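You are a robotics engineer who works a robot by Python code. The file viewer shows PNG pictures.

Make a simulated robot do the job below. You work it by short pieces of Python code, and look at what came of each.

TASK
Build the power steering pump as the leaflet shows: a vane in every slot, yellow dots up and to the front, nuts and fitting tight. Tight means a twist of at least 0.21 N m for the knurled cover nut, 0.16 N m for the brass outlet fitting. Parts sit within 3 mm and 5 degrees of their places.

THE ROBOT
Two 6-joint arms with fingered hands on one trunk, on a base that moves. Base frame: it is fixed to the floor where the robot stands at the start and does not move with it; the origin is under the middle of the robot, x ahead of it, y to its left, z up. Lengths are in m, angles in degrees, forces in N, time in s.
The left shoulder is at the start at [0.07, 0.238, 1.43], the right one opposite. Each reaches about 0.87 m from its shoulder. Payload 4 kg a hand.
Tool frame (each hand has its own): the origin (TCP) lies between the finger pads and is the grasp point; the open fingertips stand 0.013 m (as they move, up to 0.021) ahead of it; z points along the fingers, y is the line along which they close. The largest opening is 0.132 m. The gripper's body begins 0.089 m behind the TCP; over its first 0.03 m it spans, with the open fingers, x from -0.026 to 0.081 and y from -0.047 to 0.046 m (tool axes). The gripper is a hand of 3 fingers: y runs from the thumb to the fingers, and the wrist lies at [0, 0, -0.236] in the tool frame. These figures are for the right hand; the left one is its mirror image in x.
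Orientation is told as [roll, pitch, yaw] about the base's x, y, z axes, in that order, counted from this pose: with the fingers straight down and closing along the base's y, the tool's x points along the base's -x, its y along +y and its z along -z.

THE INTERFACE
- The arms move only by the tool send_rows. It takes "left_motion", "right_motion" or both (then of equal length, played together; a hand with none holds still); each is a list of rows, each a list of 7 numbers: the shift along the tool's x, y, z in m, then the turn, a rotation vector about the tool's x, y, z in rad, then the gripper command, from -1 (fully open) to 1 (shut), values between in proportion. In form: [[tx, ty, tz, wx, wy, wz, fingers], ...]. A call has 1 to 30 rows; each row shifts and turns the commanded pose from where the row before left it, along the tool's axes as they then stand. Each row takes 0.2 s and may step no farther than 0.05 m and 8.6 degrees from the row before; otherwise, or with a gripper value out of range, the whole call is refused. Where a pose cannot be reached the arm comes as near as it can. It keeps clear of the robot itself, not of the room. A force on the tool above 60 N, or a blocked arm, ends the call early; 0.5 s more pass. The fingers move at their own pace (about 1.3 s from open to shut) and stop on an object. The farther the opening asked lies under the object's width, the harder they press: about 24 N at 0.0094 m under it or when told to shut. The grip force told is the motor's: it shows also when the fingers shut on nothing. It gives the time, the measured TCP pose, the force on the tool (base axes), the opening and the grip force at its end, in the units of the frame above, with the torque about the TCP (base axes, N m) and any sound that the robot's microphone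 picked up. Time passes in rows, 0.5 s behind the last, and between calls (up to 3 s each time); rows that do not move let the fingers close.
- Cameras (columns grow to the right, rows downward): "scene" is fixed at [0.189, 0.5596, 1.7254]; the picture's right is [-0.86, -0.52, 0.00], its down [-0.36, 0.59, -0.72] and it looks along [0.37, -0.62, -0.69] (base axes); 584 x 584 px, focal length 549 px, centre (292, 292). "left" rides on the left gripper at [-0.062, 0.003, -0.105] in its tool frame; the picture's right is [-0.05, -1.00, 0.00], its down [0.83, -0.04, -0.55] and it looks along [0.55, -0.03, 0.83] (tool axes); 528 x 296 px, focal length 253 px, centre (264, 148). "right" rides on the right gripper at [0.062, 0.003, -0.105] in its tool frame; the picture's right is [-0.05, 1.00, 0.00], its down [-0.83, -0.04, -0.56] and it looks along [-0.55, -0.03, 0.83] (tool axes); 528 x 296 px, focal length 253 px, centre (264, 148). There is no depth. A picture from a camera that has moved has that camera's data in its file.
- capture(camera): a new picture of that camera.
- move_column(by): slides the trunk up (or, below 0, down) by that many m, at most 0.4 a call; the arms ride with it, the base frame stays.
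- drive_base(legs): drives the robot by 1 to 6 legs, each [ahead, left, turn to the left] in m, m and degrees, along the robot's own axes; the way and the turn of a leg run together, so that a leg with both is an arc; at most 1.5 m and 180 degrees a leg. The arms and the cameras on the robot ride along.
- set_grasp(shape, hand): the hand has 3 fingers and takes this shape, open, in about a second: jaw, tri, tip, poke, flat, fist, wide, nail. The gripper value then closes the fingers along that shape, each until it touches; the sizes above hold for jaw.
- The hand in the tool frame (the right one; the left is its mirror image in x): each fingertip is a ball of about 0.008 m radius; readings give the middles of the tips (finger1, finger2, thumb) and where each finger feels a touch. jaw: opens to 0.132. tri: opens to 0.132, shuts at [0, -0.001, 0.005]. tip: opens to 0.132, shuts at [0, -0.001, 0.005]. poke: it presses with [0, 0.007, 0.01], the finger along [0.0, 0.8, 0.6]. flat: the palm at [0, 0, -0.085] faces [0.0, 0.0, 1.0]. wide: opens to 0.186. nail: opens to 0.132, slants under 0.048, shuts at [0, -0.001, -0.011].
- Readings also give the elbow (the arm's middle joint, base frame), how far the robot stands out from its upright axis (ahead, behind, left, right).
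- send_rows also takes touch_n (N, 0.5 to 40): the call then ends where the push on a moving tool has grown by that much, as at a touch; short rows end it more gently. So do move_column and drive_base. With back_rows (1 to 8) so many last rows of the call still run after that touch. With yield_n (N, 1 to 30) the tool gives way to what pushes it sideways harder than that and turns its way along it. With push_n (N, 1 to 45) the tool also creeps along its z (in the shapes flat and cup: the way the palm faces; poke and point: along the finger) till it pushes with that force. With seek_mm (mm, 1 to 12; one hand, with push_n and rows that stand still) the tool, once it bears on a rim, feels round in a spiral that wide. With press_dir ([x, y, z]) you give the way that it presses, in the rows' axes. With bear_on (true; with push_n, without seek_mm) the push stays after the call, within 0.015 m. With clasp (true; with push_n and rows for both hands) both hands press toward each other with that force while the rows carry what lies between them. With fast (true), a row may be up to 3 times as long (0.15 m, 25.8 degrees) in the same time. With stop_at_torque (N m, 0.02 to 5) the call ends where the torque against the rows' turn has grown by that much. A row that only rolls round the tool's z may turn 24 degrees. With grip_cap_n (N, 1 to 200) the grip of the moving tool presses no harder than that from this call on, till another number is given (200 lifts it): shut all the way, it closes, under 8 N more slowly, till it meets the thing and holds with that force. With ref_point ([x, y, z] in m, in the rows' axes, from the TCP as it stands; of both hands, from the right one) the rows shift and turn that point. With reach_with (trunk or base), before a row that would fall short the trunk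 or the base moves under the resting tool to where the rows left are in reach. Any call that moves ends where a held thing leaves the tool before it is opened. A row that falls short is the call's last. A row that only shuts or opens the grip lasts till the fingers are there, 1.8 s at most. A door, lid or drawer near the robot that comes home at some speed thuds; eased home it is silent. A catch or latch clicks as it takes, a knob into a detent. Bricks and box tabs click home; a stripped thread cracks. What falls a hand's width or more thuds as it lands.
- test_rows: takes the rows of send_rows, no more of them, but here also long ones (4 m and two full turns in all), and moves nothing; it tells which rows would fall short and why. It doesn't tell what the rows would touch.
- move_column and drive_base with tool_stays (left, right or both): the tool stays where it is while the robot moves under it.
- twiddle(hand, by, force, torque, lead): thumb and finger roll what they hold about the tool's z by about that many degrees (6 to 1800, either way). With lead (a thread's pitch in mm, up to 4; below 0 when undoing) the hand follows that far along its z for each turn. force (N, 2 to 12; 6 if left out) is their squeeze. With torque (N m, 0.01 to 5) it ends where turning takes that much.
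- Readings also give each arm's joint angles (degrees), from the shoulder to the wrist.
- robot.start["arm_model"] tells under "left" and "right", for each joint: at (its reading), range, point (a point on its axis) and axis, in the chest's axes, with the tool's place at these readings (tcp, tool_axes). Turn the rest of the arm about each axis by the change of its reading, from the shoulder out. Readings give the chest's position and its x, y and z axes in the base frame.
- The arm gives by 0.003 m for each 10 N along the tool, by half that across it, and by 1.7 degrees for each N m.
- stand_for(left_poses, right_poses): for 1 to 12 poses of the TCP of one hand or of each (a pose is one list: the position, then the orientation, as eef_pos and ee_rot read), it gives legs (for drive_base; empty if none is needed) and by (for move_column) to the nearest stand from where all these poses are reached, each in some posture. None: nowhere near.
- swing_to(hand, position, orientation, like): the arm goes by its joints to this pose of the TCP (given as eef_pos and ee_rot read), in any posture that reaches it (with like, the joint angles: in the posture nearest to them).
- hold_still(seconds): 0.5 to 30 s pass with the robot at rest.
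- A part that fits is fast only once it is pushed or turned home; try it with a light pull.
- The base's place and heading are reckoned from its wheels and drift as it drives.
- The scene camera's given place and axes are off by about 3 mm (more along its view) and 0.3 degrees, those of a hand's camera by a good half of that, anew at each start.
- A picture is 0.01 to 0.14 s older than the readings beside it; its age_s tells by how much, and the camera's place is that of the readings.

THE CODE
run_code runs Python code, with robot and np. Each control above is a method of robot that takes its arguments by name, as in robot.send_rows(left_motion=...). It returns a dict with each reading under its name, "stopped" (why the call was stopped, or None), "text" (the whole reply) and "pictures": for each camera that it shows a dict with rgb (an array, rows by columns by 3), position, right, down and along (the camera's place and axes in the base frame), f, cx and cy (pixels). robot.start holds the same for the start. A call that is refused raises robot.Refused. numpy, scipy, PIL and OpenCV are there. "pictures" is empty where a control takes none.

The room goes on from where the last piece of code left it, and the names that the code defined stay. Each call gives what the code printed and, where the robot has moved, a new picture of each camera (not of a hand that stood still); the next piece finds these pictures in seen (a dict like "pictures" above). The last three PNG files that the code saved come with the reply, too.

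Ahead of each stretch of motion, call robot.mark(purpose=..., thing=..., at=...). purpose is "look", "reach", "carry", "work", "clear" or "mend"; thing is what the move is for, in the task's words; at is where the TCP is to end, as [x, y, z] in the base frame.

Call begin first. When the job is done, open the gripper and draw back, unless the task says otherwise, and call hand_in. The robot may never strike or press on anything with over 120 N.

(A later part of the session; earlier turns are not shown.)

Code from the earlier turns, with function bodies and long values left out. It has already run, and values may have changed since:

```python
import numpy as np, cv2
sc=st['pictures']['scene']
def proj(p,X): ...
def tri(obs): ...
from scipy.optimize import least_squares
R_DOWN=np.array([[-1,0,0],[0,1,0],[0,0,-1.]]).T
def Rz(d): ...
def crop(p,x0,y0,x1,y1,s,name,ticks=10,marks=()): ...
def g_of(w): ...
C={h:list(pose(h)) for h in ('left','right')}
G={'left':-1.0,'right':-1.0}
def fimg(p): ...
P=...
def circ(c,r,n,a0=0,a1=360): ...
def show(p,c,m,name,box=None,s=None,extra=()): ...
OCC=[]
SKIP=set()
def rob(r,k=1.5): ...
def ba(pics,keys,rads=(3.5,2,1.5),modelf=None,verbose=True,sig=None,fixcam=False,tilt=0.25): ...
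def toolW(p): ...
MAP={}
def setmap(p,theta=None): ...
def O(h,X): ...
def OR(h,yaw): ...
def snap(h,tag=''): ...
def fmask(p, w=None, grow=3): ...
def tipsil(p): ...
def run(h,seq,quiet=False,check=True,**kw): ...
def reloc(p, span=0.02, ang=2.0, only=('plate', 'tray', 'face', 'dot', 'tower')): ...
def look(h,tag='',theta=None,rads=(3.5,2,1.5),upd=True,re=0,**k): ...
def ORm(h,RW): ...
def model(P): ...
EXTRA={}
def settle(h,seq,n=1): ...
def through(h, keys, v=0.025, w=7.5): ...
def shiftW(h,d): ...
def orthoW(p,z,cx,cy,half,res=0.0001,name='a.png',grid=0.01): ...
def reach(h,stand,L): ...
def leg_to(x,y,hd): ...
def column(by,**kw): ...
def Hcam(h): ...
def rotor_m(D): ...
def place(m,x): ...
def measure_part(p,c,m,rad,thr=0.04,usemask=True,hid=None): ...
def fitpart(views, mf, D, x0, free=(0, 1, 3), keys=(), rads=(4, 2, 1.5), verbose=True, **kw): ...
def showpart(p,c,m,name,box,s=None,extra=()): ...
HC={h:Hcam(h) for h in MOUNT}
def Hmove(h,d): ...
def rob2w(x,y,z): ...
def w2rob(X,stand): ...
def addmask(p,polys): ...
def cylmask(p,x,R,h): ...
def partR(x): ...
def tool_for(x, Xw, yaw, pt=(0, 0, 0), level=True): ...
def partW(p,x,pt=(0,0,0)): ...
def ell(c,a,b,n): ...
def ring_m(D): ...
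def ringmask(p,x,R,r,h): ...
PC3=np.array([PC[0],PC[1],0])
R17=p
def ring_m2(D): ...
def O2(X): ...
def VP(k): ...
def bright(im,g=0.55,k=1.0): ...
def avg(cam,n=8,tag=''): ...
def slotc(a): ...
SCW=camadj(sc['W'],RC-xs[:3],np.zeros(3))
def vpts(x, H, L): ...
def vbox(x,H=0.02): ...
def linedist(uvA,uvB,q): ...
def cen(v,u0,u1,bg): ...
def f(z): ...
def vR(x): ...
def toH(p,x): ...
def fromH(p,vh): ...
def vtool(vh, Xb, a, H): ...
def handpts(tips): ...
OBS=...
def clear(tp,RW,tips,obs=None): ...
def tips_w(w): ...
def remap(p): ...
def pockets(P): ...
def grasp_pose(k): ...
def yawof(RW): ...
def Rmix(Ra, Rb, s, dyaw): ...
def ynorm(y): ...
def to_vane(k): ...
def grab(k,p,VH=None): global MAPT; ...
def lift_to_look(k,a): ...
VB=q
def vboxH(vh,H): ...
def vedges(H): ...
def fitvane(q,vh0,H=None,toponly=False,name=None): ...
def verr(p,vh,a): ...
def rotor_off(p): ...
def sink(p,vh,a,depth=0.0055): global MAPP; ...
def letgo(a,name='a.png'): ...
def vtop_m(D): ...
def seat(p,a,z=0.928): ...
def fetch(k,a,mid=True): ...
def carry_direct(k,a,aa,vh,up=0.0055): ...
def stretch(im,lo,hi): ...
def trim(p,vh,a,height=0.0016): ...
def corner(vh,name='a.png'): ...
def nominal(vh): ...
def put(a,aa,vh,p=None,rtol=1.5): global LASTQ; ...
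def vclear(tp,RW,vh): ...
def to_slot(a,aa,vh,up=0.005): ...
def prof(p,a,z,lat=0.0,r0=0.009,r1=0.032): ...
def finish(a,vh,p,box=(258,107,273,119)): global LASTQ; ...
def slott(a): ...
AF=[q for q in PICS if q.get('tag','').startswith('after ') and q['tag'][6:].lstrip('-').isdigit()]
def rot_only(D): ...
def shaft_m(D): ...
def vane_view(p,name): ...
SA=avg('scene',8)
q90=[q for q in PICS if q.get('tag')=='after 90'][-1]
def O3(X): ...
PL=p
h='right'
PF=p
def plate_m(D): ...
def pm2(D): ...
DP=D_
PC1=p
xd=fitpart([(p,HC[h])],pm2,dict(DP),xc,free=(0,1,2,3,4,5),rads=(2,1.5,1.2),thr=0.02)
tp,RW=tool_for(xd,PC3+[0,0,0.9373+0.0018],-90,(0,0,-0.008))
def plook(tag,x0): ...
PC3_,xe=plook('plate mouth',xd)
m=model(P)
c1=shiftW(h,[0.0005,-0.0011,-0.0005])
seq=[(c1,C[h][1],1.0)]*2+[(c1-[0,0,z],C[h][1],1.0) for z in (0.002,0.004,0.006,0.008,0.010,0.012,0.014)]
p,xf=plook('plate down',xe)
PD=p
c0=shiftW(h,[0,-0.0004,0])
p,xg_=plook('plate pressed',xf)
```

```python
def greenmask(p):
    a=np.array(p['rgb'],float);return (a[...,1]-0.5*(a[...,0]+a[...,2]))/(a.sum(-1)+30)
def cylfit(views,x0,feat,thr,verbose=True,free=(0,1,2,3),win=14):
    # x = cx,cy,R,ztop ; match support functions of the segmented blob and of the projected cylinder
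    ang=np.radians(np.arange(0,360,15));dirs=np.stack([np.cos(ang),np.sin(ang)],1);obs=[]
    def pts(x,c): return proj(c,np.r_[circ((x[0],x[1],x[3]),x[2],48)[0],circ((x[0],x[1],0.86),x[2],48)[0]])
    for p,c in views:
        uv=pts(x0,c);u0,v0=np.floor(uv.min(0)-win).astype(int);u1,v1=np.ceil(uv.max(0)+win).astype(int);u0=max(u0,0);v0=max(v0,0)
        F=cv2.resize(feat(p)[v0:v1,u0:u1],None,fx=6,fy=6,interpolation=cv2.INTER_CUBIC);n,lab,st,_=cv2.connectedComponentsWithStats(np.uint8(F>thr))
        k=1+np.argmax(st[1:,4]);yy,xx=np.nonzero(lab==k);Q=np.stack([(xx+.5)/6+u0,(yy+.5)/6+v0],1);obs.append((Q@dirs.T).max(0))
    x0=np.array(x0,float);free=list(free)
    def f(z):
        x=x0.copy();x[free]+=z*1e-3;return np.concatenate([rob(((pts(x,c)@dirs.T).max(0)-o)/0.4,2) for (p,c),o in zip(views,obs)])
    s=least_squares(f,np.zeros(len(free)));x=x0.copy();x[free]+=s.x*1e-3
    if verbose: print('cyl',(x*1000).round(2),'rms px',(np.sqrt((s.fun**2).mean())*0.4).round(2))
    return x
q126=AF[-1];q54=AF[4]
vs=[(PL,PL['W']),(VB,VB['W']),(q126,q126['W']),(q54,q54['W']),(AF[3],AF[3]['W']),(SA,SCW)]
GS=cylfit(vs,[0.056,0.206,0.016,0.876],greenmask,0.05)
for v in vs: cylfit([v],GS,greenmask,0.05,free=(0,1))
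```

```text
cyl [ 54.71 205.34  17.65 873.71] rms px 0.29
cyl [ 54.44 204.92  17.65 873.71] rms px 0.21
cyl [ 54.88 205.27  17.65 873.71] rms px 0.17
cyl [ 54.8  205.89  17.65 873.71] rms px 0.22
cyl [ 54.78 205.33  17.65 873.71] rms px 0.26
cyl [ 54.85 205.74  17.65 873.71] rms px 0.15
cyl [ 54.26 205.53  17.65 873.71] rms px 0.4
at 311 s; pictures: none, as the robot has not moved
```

```python
setmap(p,theta=-2.4)
OBS['ring']=(0,0.0012,0.042,0.9385);OBS['boss']=(0,0.0012,0.0125,0.9525);OBS.pop('shaft');OBS.pop('dwlL');OBS.pop('dwlR')
OCC[:]=[o for o in OCC if o[0]!='ring']+[('ring',0,0.001,0.042,0.9,0.9385)]
c0=C[h][0].copy();Ra=C[h][1];g1=g_of(0.05)
robot.mark(purpose='clear',thing='pressure plate',at=[float(v) for v in c0+[0,0,0.04]])
r=run(h,[(c0+[0,0,0.0005],Ra,g1),(c0+[0,0,0.004],Ra,g1),(c0+[0,0,0.02],Ra,g1),(c0+[0,0,0.04],Ra,g1)],quiet=True)
p=look(h,'plate placed');PP=p
def pm3(D):
    m=pm2(D);return {k:m[k] for k in('out','dot','base')}
D_=dict(DP);xpl=fitpart([(p,p['W'])],pm3,D_,[0,0.0012,0.9385,-90],free=(0,1,2,3),rads=(3,2,1.2),thr=0.02)
showpart(p,p['W'],place(pm2(DP),xpl),'a.png',(170,0,370,170),s=5)
hov=np.r_[GS[:2],0.905]
robot.mark(purpose='reach',thing='green spring',at=[float(v) for v in O(h,np.r_[GS[:2],0.876])])
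keys=[(O(h,[0.012,0.06,1.012]),OR(h,-90)),(O(h,hov+[-0.004,-0.02,0.04]),OR(h,-90)),(O(h,hov),OR(h,-90))]
seq=settle(h,through(h,keys,v=0.03),1)
print(min(min(clear(Rz(-MAP[h][0])@(s[0]-MAP[h][1]),Rz(-MAP[h][0])@s[1],tips_w(0.05)).values()) for s in seq))
r=run(h,seq)
p=look(h,'green hover',theta=-2.4,re=0.006);GV=p
show(p,p['W'],dict(model(P),g=circ((GS[0],GS[1],GS[3]),GS[2],30)),'b.png',extra=tipsil(p))
```

```text
tool in W [ -2.2   -0.   956.19] [  2.9    1.08 -88.4 ] map -2.4 [ 574.78 -114.37   -1.09]
plate placed n 118 med px 0.14 pos [  -4.61   59.51 1099.73] d [ 1.1 -1.1 -2.2] rot [ 0.39 -0.05 -0.06] sd [0.21 0.22 0.13]
tool in W [ -1.13  -0.42 993.54] [  2.66   1.09 -88.46] map -2.37 [ 573.73 -113.91    1.56]
part [ -0.27   1.86 937.88] [-89.24   0.     0.  ] n 50 med px 0.12 sd [0.04 0.07 0.14 0.17] {}
24.9
t 316.8 right [0.6379 0.0887 0.9065] [-0.1, 0.5, -92.5] F [-0.5, 0.6, 0.2] T [-0.03, -0.04, 0.03] w 0.0501 g 0.0 stop: None
   meas-cmd mm [ 1.  -0.3 -0.1] deg [ 0.5   0.08 -0.13] q [9.9, -3.1, 0.0, 80.2, -2.6, -90.0, 2.5]
reloc [ 3.7341 -0.002  -0.002   0.5   ]
green hover n 99 med px 0.19 pos [  57.7   267.27 1012.52] d [1.7 2.8 2. ] rot [ 0.06 -0.16 -0.73] sd [0.16 0.25 0.29]
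tool in W [ 54.42 206.31 906.92] [  0.06   0.56 -90.36] map -2.4 [ 573.88 -114.86   -0.37]
at 317 s; pictures: scene, right, a.png, b.png
```

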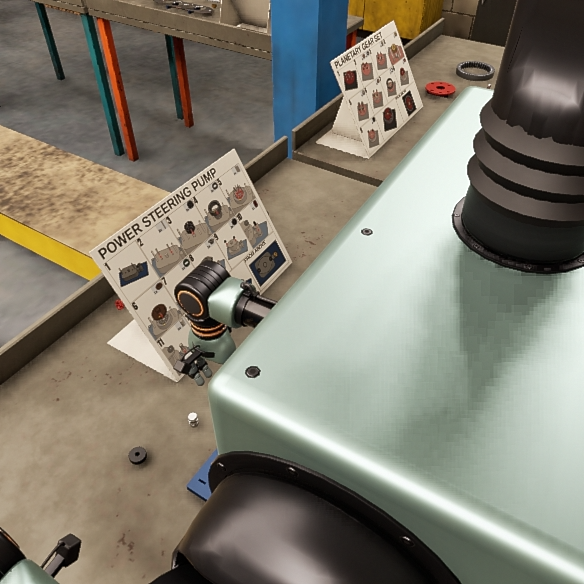

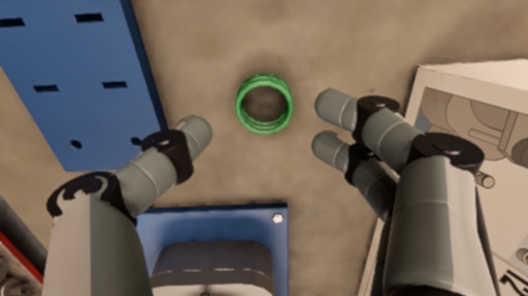

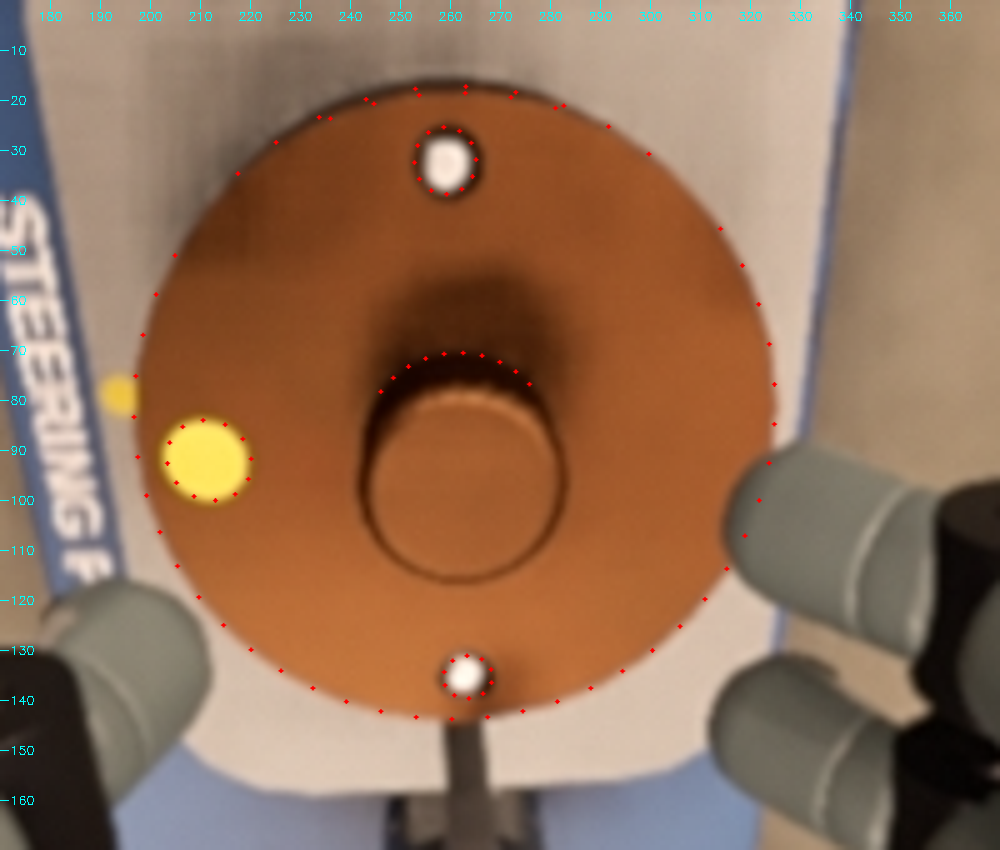

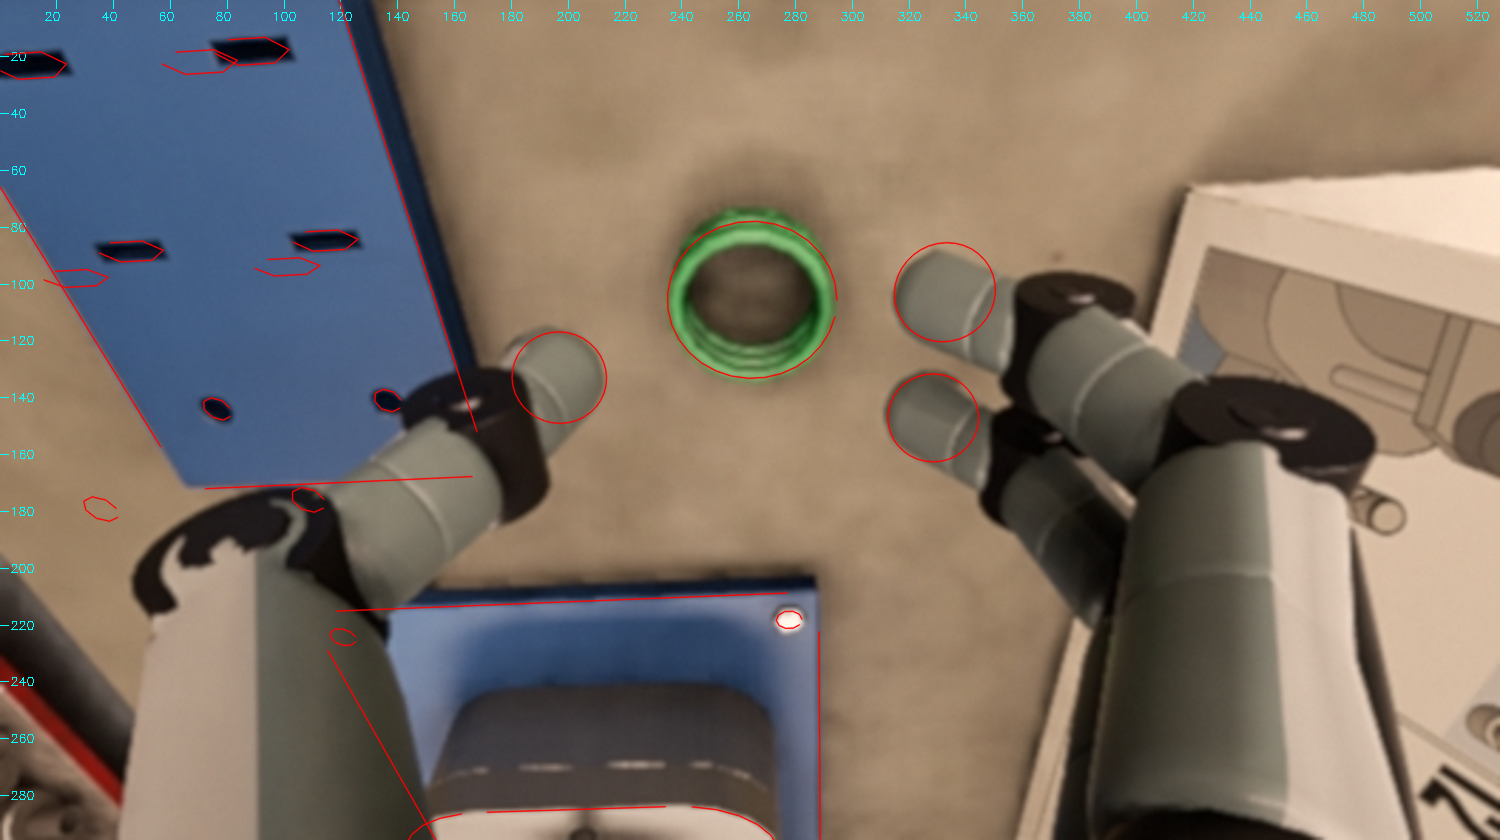

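```python
g2=cylfit([(GV,GV['W'])],GS,greenmask,0.05,free=(0,1))
gp=np.r_[g2[0]-0.001,g2[1],0.8757]
r=run(h,[(O(h,np.r_[gp[:2],z]),OR(h,-90),G[h]) for z in (0.899,0.890,0.882,0.877,0.8757)],touch_n=3)
p=look(h,'at green',upd=False);e=toolW(p)[0]-gp;print(e*1000)
if np.abs(e).max()<0.003:
    c1=shiftW(h,-e*[1,1,0.0 if r['stopped'] else 0.7])
    r=run(h,[(c1,C[h][1],G[h]),(c1,C[h][1],1.0)],grip_cap_n=6);print(r['right_fingertips'],r.get('right_touch'))
p=look(h,'green gripped',upd=False);GG=p;print((toolW(p)[0]-gp)*1000)
crop(p,190,70,340,190,8,'a.png',marks=tipsil(p))
```

```text
cyl [ 54.52 204.24  17.65 873.71] rms px 0.38
t 318.5 right [0.6381 0.0861 0.8777] [-0.1, 0.4, -92.5] F [0.1, 0.0, 0.5] T [-0.04, 0.01, 0.04] w 0.0501 g 0.0 stop: None
   meas-cmd mm [ 2.2 -0.9  2.4] deg [ 0.4   0.08 -0.1 ] q [10.7, -2.6, 0.0, 73.6, -2.1, -84.2, 2.7]
at green n 58 med px 0.21 pos [ 57.33 265.24 981.58] d [ 0.5 -0.3  0.5] rot [-0.05 -0.25 -0.26] sd [0.18 0.27 0.31]
[ 0.71   -0.3407  0.4981]
t 320.2 right [0.6364 0.0855 0.875 ] [-0.1, 0.5, -92.5] F [-0.3, 0.5, -0.3] T [-0.01, 0.02, 0.01] w 0.0283 g 6.4 stop: None
   meas-cmd mm [ 1.2 -1.8  0. ] deg [ 0.5   0.08 -0.1 ] q [10.5, -2.6, 0.0, 73.7, -2.1, -84.1, 2.6]
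[[0.012, 0.0233, 0.0053], [-0.0122, 0.0213, 0.005], [0.0001, -0.022, 0.0042]] [[0.0077, 0.017, 0.0043], [-0.0071, 0.0171, 0.005], [-0.0005, -0.014, 0.004]]
green gripped n 59 med px 0.23 pos [ 56.04 264.98 980.66] d [-0.1 -0.7 -0.2] rot [-0.1  -0.25 -0.27] sd [0.17 0.28 0.31]
[-0.606  -0.4919 -0.4877]
at 320 s; pictures: scene, right, a.png
```

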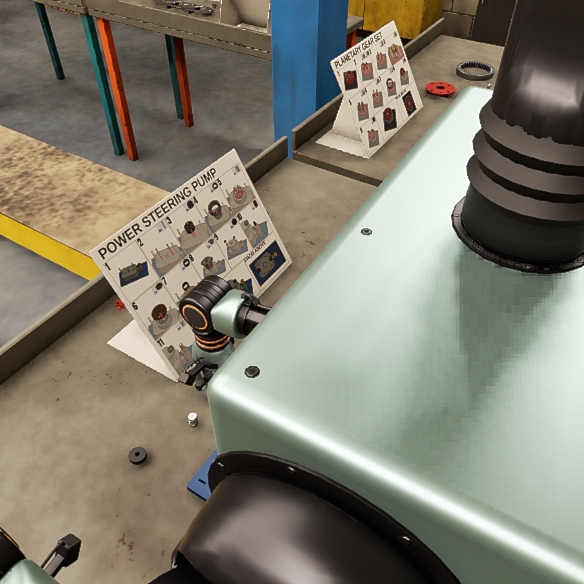

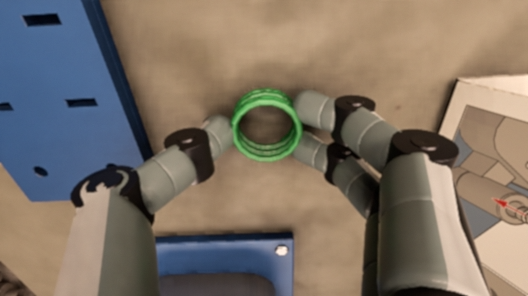

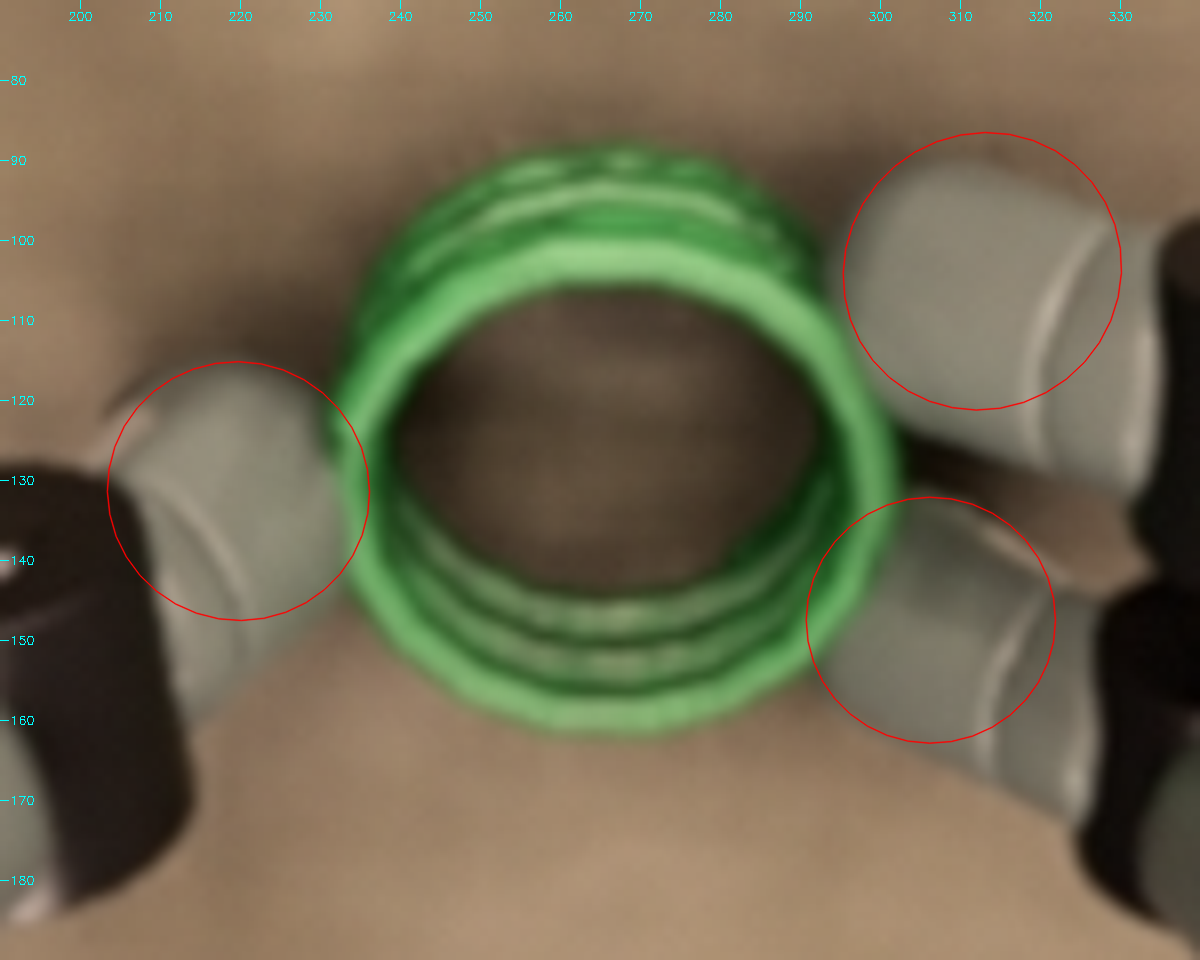

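```python
def gtop_m(D): return {'o':(*circ((0,0,0),D['R'],24,-95,95),-1,(-.5,1,-.5)),'i':(*circ((0,0,0),D['r'],16,110,250),1,(-.5,1,-.5)),'b':(*circ((0,0,-D['h']),D['R'],10,140,220),-1,(-.5,1,-.5))}
DS=dict(R=0.0175,r=0.0143,h=0.0122)
tp,tR=toolW(GG);xs0=np.r_[(tR@R_DOWN).T@(np.r_[g2[:2],0.8735]-tp),0]
xs1=fitpart([(GG,HC[h])],gtop_m,DS,xs0,free=(0,1),keys=('R','r','h'),rads=(3,2,1.5),thr=0.02,usemask=False)
bot=(0,0,-(0.8735-0.86))
B0=np.array([xpl[0],0.0015,0.0])
tp,RW=tool_for(xs1,B0+[0,0,0.952+0.005],-90,bot)
robot.mark(purpose='carry',thing='green spring',at=[float(v) for v in O(h,tp-[0,0,0.019])])
c0=C[h][0].copy();Ra=C[h][1]
keys=[(c0+[0,-0.002,0.03],Ra),(O(h,[0.035,0.11,1.003]),Ra),(O(h,tp+[0.004,0.018,0.036]),ORm(h,RW)),(O(h,tp+[0,0,0.012]),ORm(h,RW)),(O(h,tp),ORm(h,RW))]
seq=settle(h,[(c0+[0,0,0.004],Ra,1.0)]+through(h,keys,v=0.025)[1:],1)
Ws=np.array([Rz(-MAP[h][0])@(s[0]-MAP[h][1]) for s in seq]);print('stud clearance',np.hypot(np.maximum(np.hypot(Ws[:,0],Ws[:,1]-0.063)-0.022,0),np.maximum(Ws[:,2]-0.016-0.979,0)).min())
r=run(h,seq)
def glook(tag,x0):
    p=snap(h,tag);x=fitpart([(p,HC[h])],gtop_m,dict(DS),x0,free=(0,1),rads=(3,2,1.5),thr=0.02,usemask=False)
    fmask(p);cylmask(p,x,0.0175,0.014);p['skip']=set(SKIP);reloc(p,0.005,0.5);ba([p],[]);print(partW(p,x,bot))
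    x2=fitpart([(p,p['W'])],pm3,dict(DP),xpl,free=(0,1),rads=(2,1.2),thr=0.02);return p,x
p,xs2=glook('green over boss',xs1);G3=p
show(p,p['W'],dict(model(P),b=circ((B0[0],B0[1],0.952),0.012,30)),'a.png',(130,0,400,260))
```

```text
part [ 0.45  1.02 -1.72] [0. 0. 0.] n 48 med px 0.22 sd [0.1  0.04 0.08 0.09 0.51] {'R': 17.5, 'r': 14.34, 'h': 14.09}
stud clearance 0.012091310560428004
t 324.4 right [ 0.5736 -0.1124  0.9725] [-0.1, 0.5, -92.5] F [1.0, 0.1, -0.8] T [0.02, 0.01, 0.01] w 0.0283 g 6.3 stop: None
   meas-cmd mm [0.9 0.5 0.6] deg [ 0.5   0.08 -0.1 ] q [-1.9, 34.2, 0.0, 95.6, 34.6, -92.7, 5.1]
part [ 0.13  1.07 -1.72] [0. 0. 0.] n 48 med px 0.28 sd [0.03 0.04] {}
reloc [ 5.2039  0.001   0.003  -0.5   ]
green over boss n 83 med px 0.18 pos [   1.3    62.38 1077.02] d [-1.7 -3.6 -0.7] rot [ 0.38 -0.15  0.36] sd [0.21 0.25 0.12]
(array([-0.0008,  0.0021,  0.9559]), array([  0.0481,   0.8835, -90.2403]))
part [ -0.36   1.42 937.88] [-89.24   0.     0.  ] n 16 med px 0.17 sd [0.06 0.08] {}
at 324 s; pictures: scene, right, a.png
```

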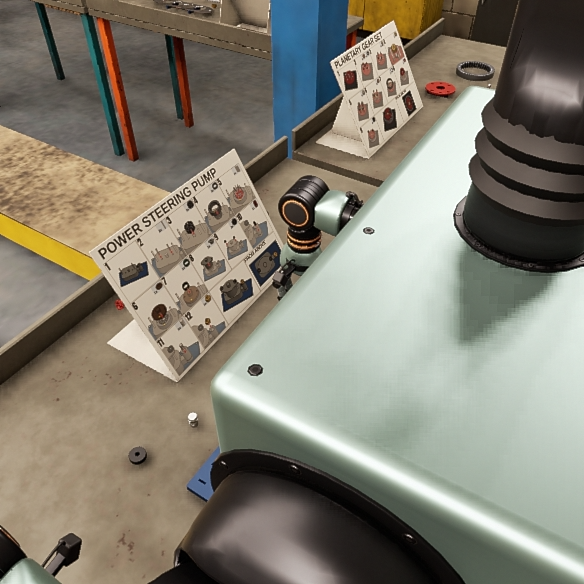

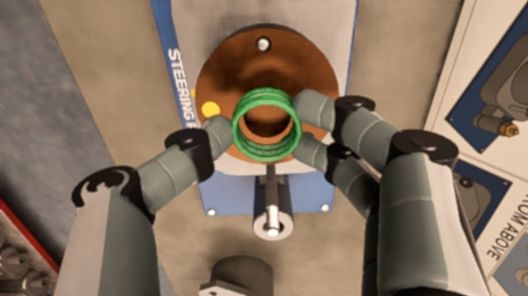

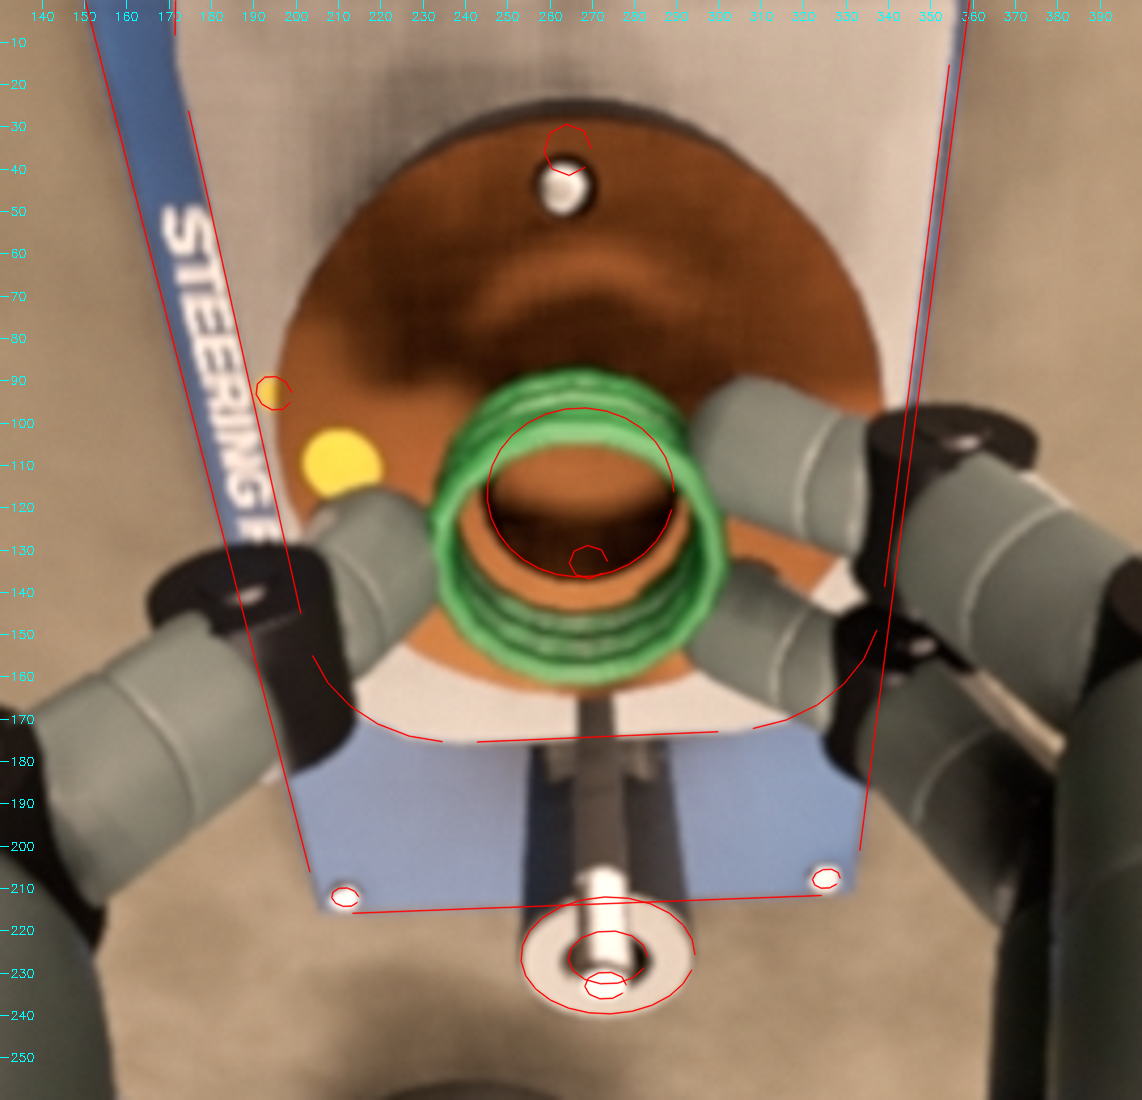

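```python
c1=shiftW(h,[0.0006,-0.0007,-0.001])
r=run(h,[(c1-[0,0,z],C[h][1],1.0) for z in (0,0.003,0.007,0.011,0.015,0.017,0.0195)],touch_n=3);print(r['right_fingertips'],r.get('right_touch'))
p,xs3=glook('green down',xs2);G4=p
crop(p,190,70,340,190,8,'a.png')
```

```text
t 326.4 right [ 0.574  -0.1146  0.9548] [-0.1, 0.5, -92.5] F [-0.6, 0.3, 1.0] T [0.02, 0.03, 0.0] w 0.0282 g 5.9 stop: stopped in row 7 (right hand): the force on the tool changed by as much as was asked; the commanded pose now lies on the row's line, as far along as the tool got
   meas-cmd mm [ 1.2 -0.4  0.6] deg [ 0.5   0.08 -0.1 ] q [-1.7, 32.8, 0.0, 92.8, 33.2, -90.6, 3.5]
    ["stopped in row 7 (right hand): the force on the tool changed by as much as was asked; the commanded pose now lies on the row's line, as far along as the tool got"]
[[0.0126, 0.0223, 0.004], [-0.0122, 0.0208, 0.0044], [0.0001, -0.022, 0.0042]] [[0.0078, 0.0169, 0.0051], [-0.0083, 0.0169, 0.0053], [0.0006, -0.0152, 0.0039]]
part [ 0.5   1.11 -1.72] [0. 0. 0.] n 48 med px 0.28 sd [0.03 0.04] {}
reloc [ 4.7029 -0.001   0.002   0.    ]
green down n 87 med px 0.11 pos [   1.61   60.74 1060.55] d [ 0.4 -3.   0.4] rot [ 0.42 -0.1  -0.16] sd [0.16 0.24 0.1 ]
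(array([-0.0006,  0.0002,  0.9393]), array([ -0.004 ,   0.9194, -90.262 ]))
part [ -0.31   1.21 937.88] [-89.24   0.     0.  ] n 17 med px 0.27 sd [0.07 0.07] {}
at 326 s; pictures: scene, right, a.png
```

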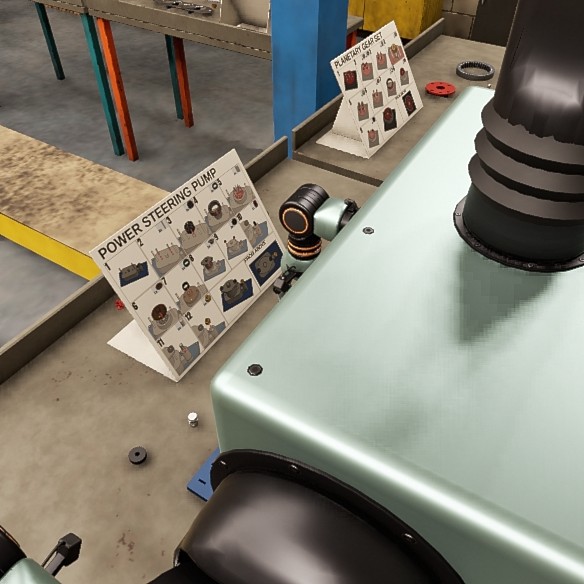

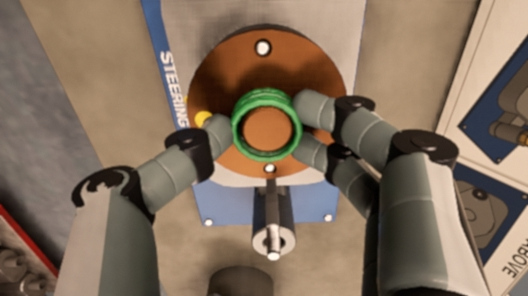

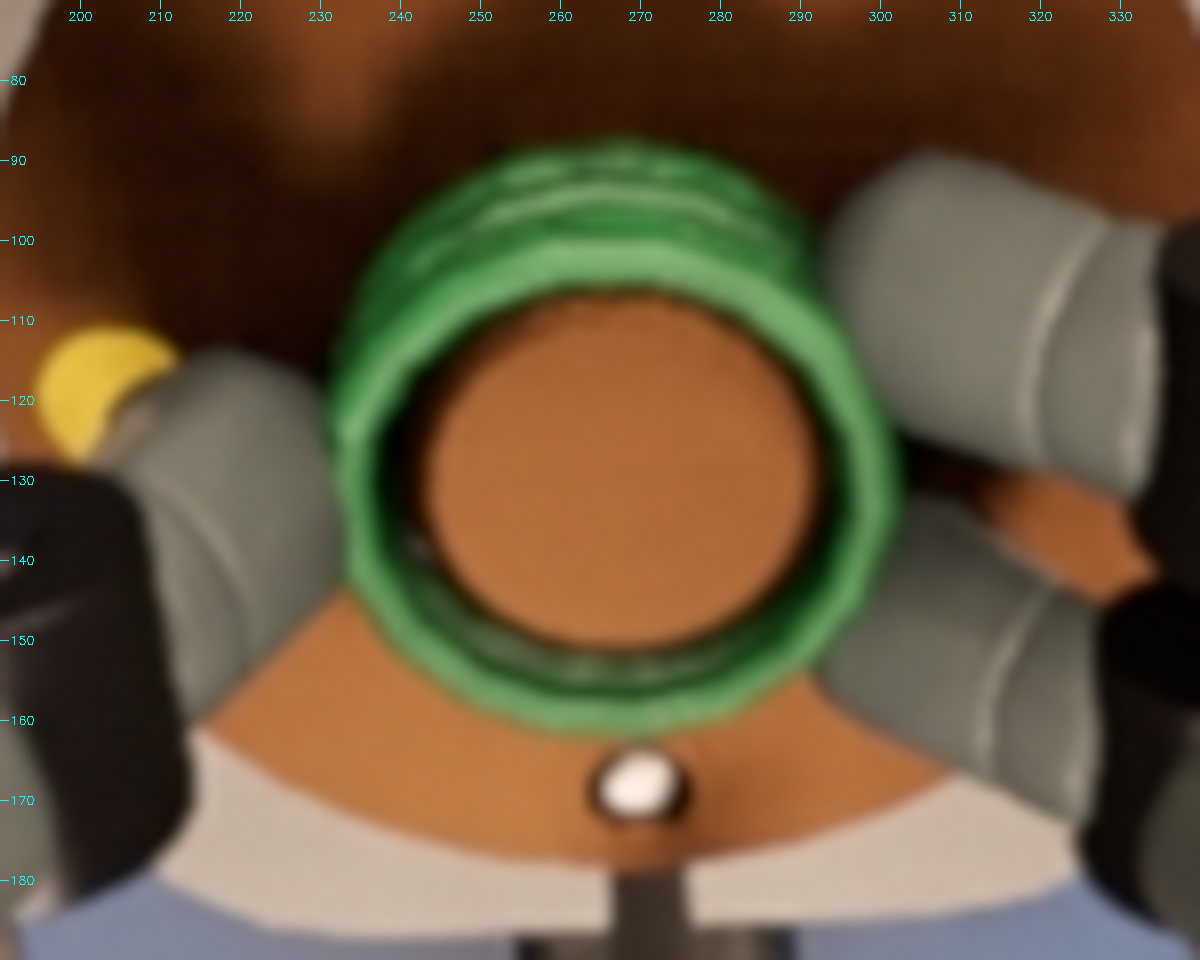

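```python
def dark(p,uv,r):
    q=dict(rgb=255-np.array(p['rgb'],float));im=fimg(q).mean(-1);u,v=uv
    for it in range(3):
        yy,xx=np.mgrid[:im.shape[0],:im.shape[1]];m=((xx+.5-u)**2+(yy+.5-v)**2<r*r);w=np.clip(im-(im[m].min()*0.6+im[m].max()*0.4),0,1)*m;u=((xx+.5)*w).sum()/w.sum();v=((yy+.5)*w).sum()/w.sum()
    return u,v
hA=tri([(R17['W'],*dark(R17,(215,251.5),5)),(q90['W'],*dark(q90,(29,200),5)),(PC1['W'],*dark(PC1,(222,241),4))]);print(hA)
hB=tri([(R17['W'],*dark(R17,(257.5,293),4)),(PF['W'],*dark(PF,(175,63),9)),(SCW,*dark(SA,(389,234.5),2.2))]);print(hB)
print(np.linalg.norm(hA[0]-hB[0]),(hA[0]+hB[0])/2,np.degrees(np.arctan2(*(hB[0]-hA[0])[[1,0]])))
zc=(hA[0][2]+hB[0][2])/2;cc=(hA[0]+hB[0])/2
orthoW(PF,zc,cc[0],cc[1],0.09,0.0002,'a.png');orthoW(R17,zc,cc[0],cc[1],0.09,0.0002,'b.png');orthoW(dict(rgb=sc['rgb'],W=SCW),zc,cc[0],cc[1],0.09,0.0002,'c.png');
```

```text
(array([-0.0751, -0.2416,  0.9196]), [array([0.1, 0.3]), array([-0.3, -0. ]), array([-0. , -0.4])])
(array([-0.0245, -0.3612,  0.9136]), [array([ 0.3, -0.2]), array([-0.2, -0.3]), array([ 0.3, -0.1])])
0.13006583152581405 [-0.0498 -0.3014  0.9166] -67.06722998492653
at 326 s; pictures: a.png, b.png, c.png
```

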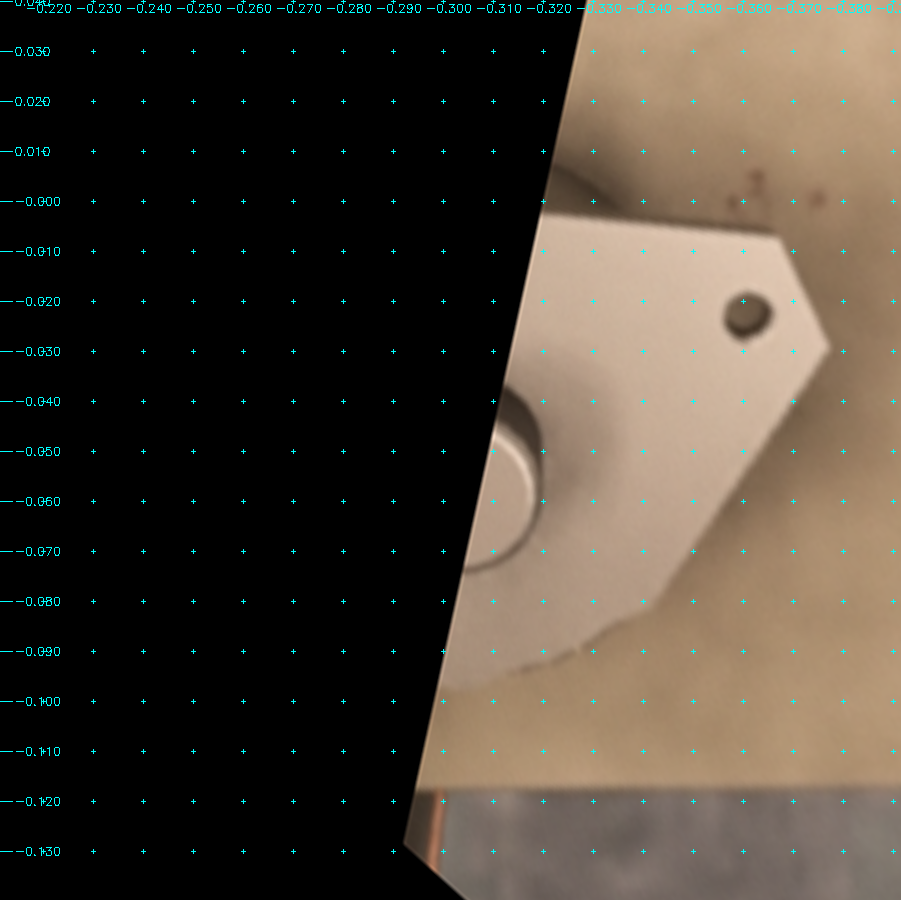

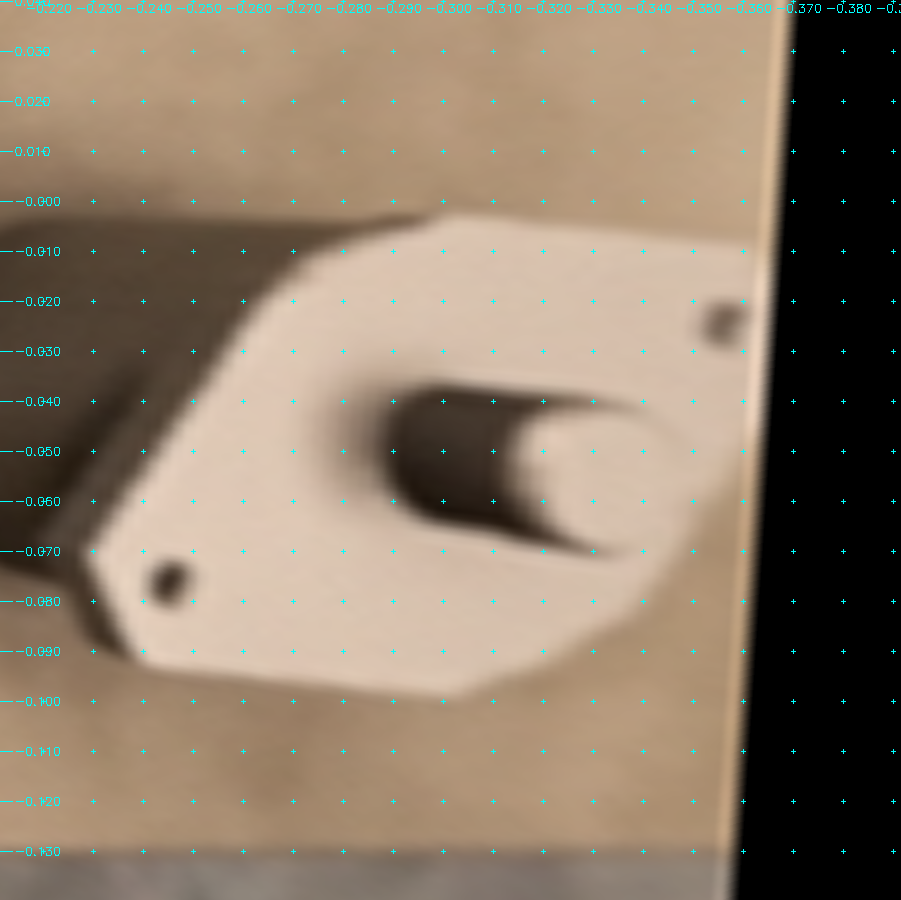

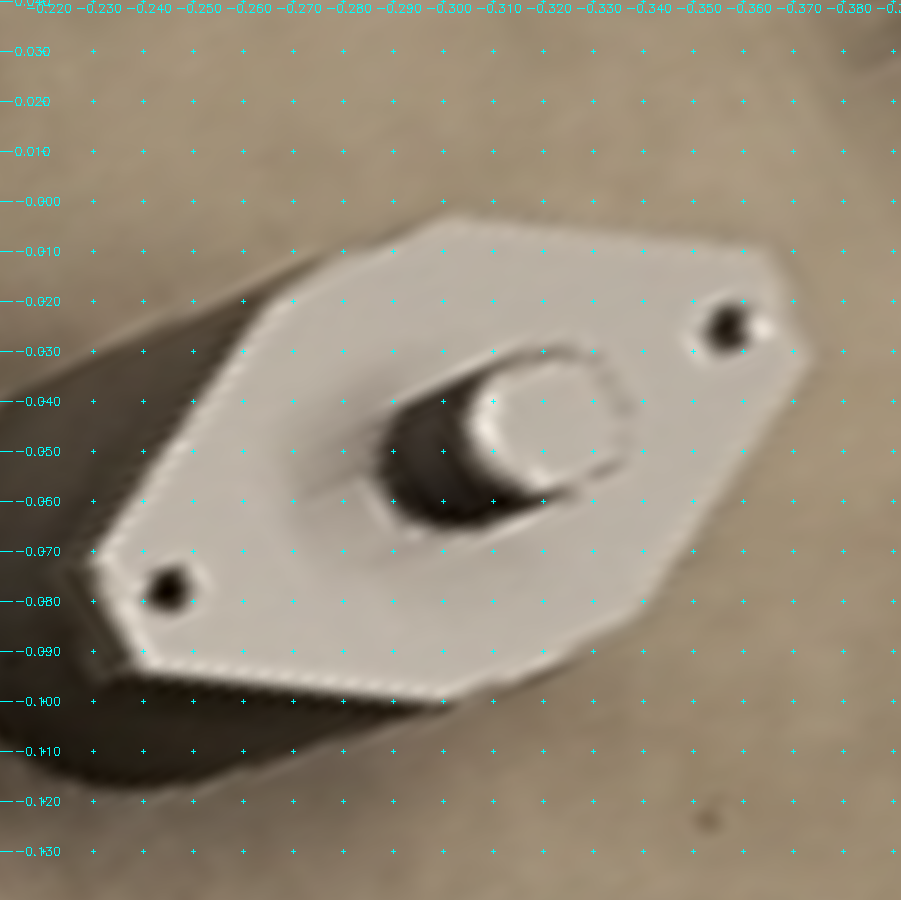

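```python
import inspect
p=avg('right',4,'pre release');crop(p,0,0,528,296,2.6,'a.png',ticks=20)
q=robot.start['pictures']['scene'];crop(q,0,0,584,584,2,'b.png',ticks=20)
s_=avg('scene',6,'now');crop(s_,0,0,584,584,2,'c.png',ticks=20)
```

```text
at 326 s; pictures: a.png, b.png, c.png
```

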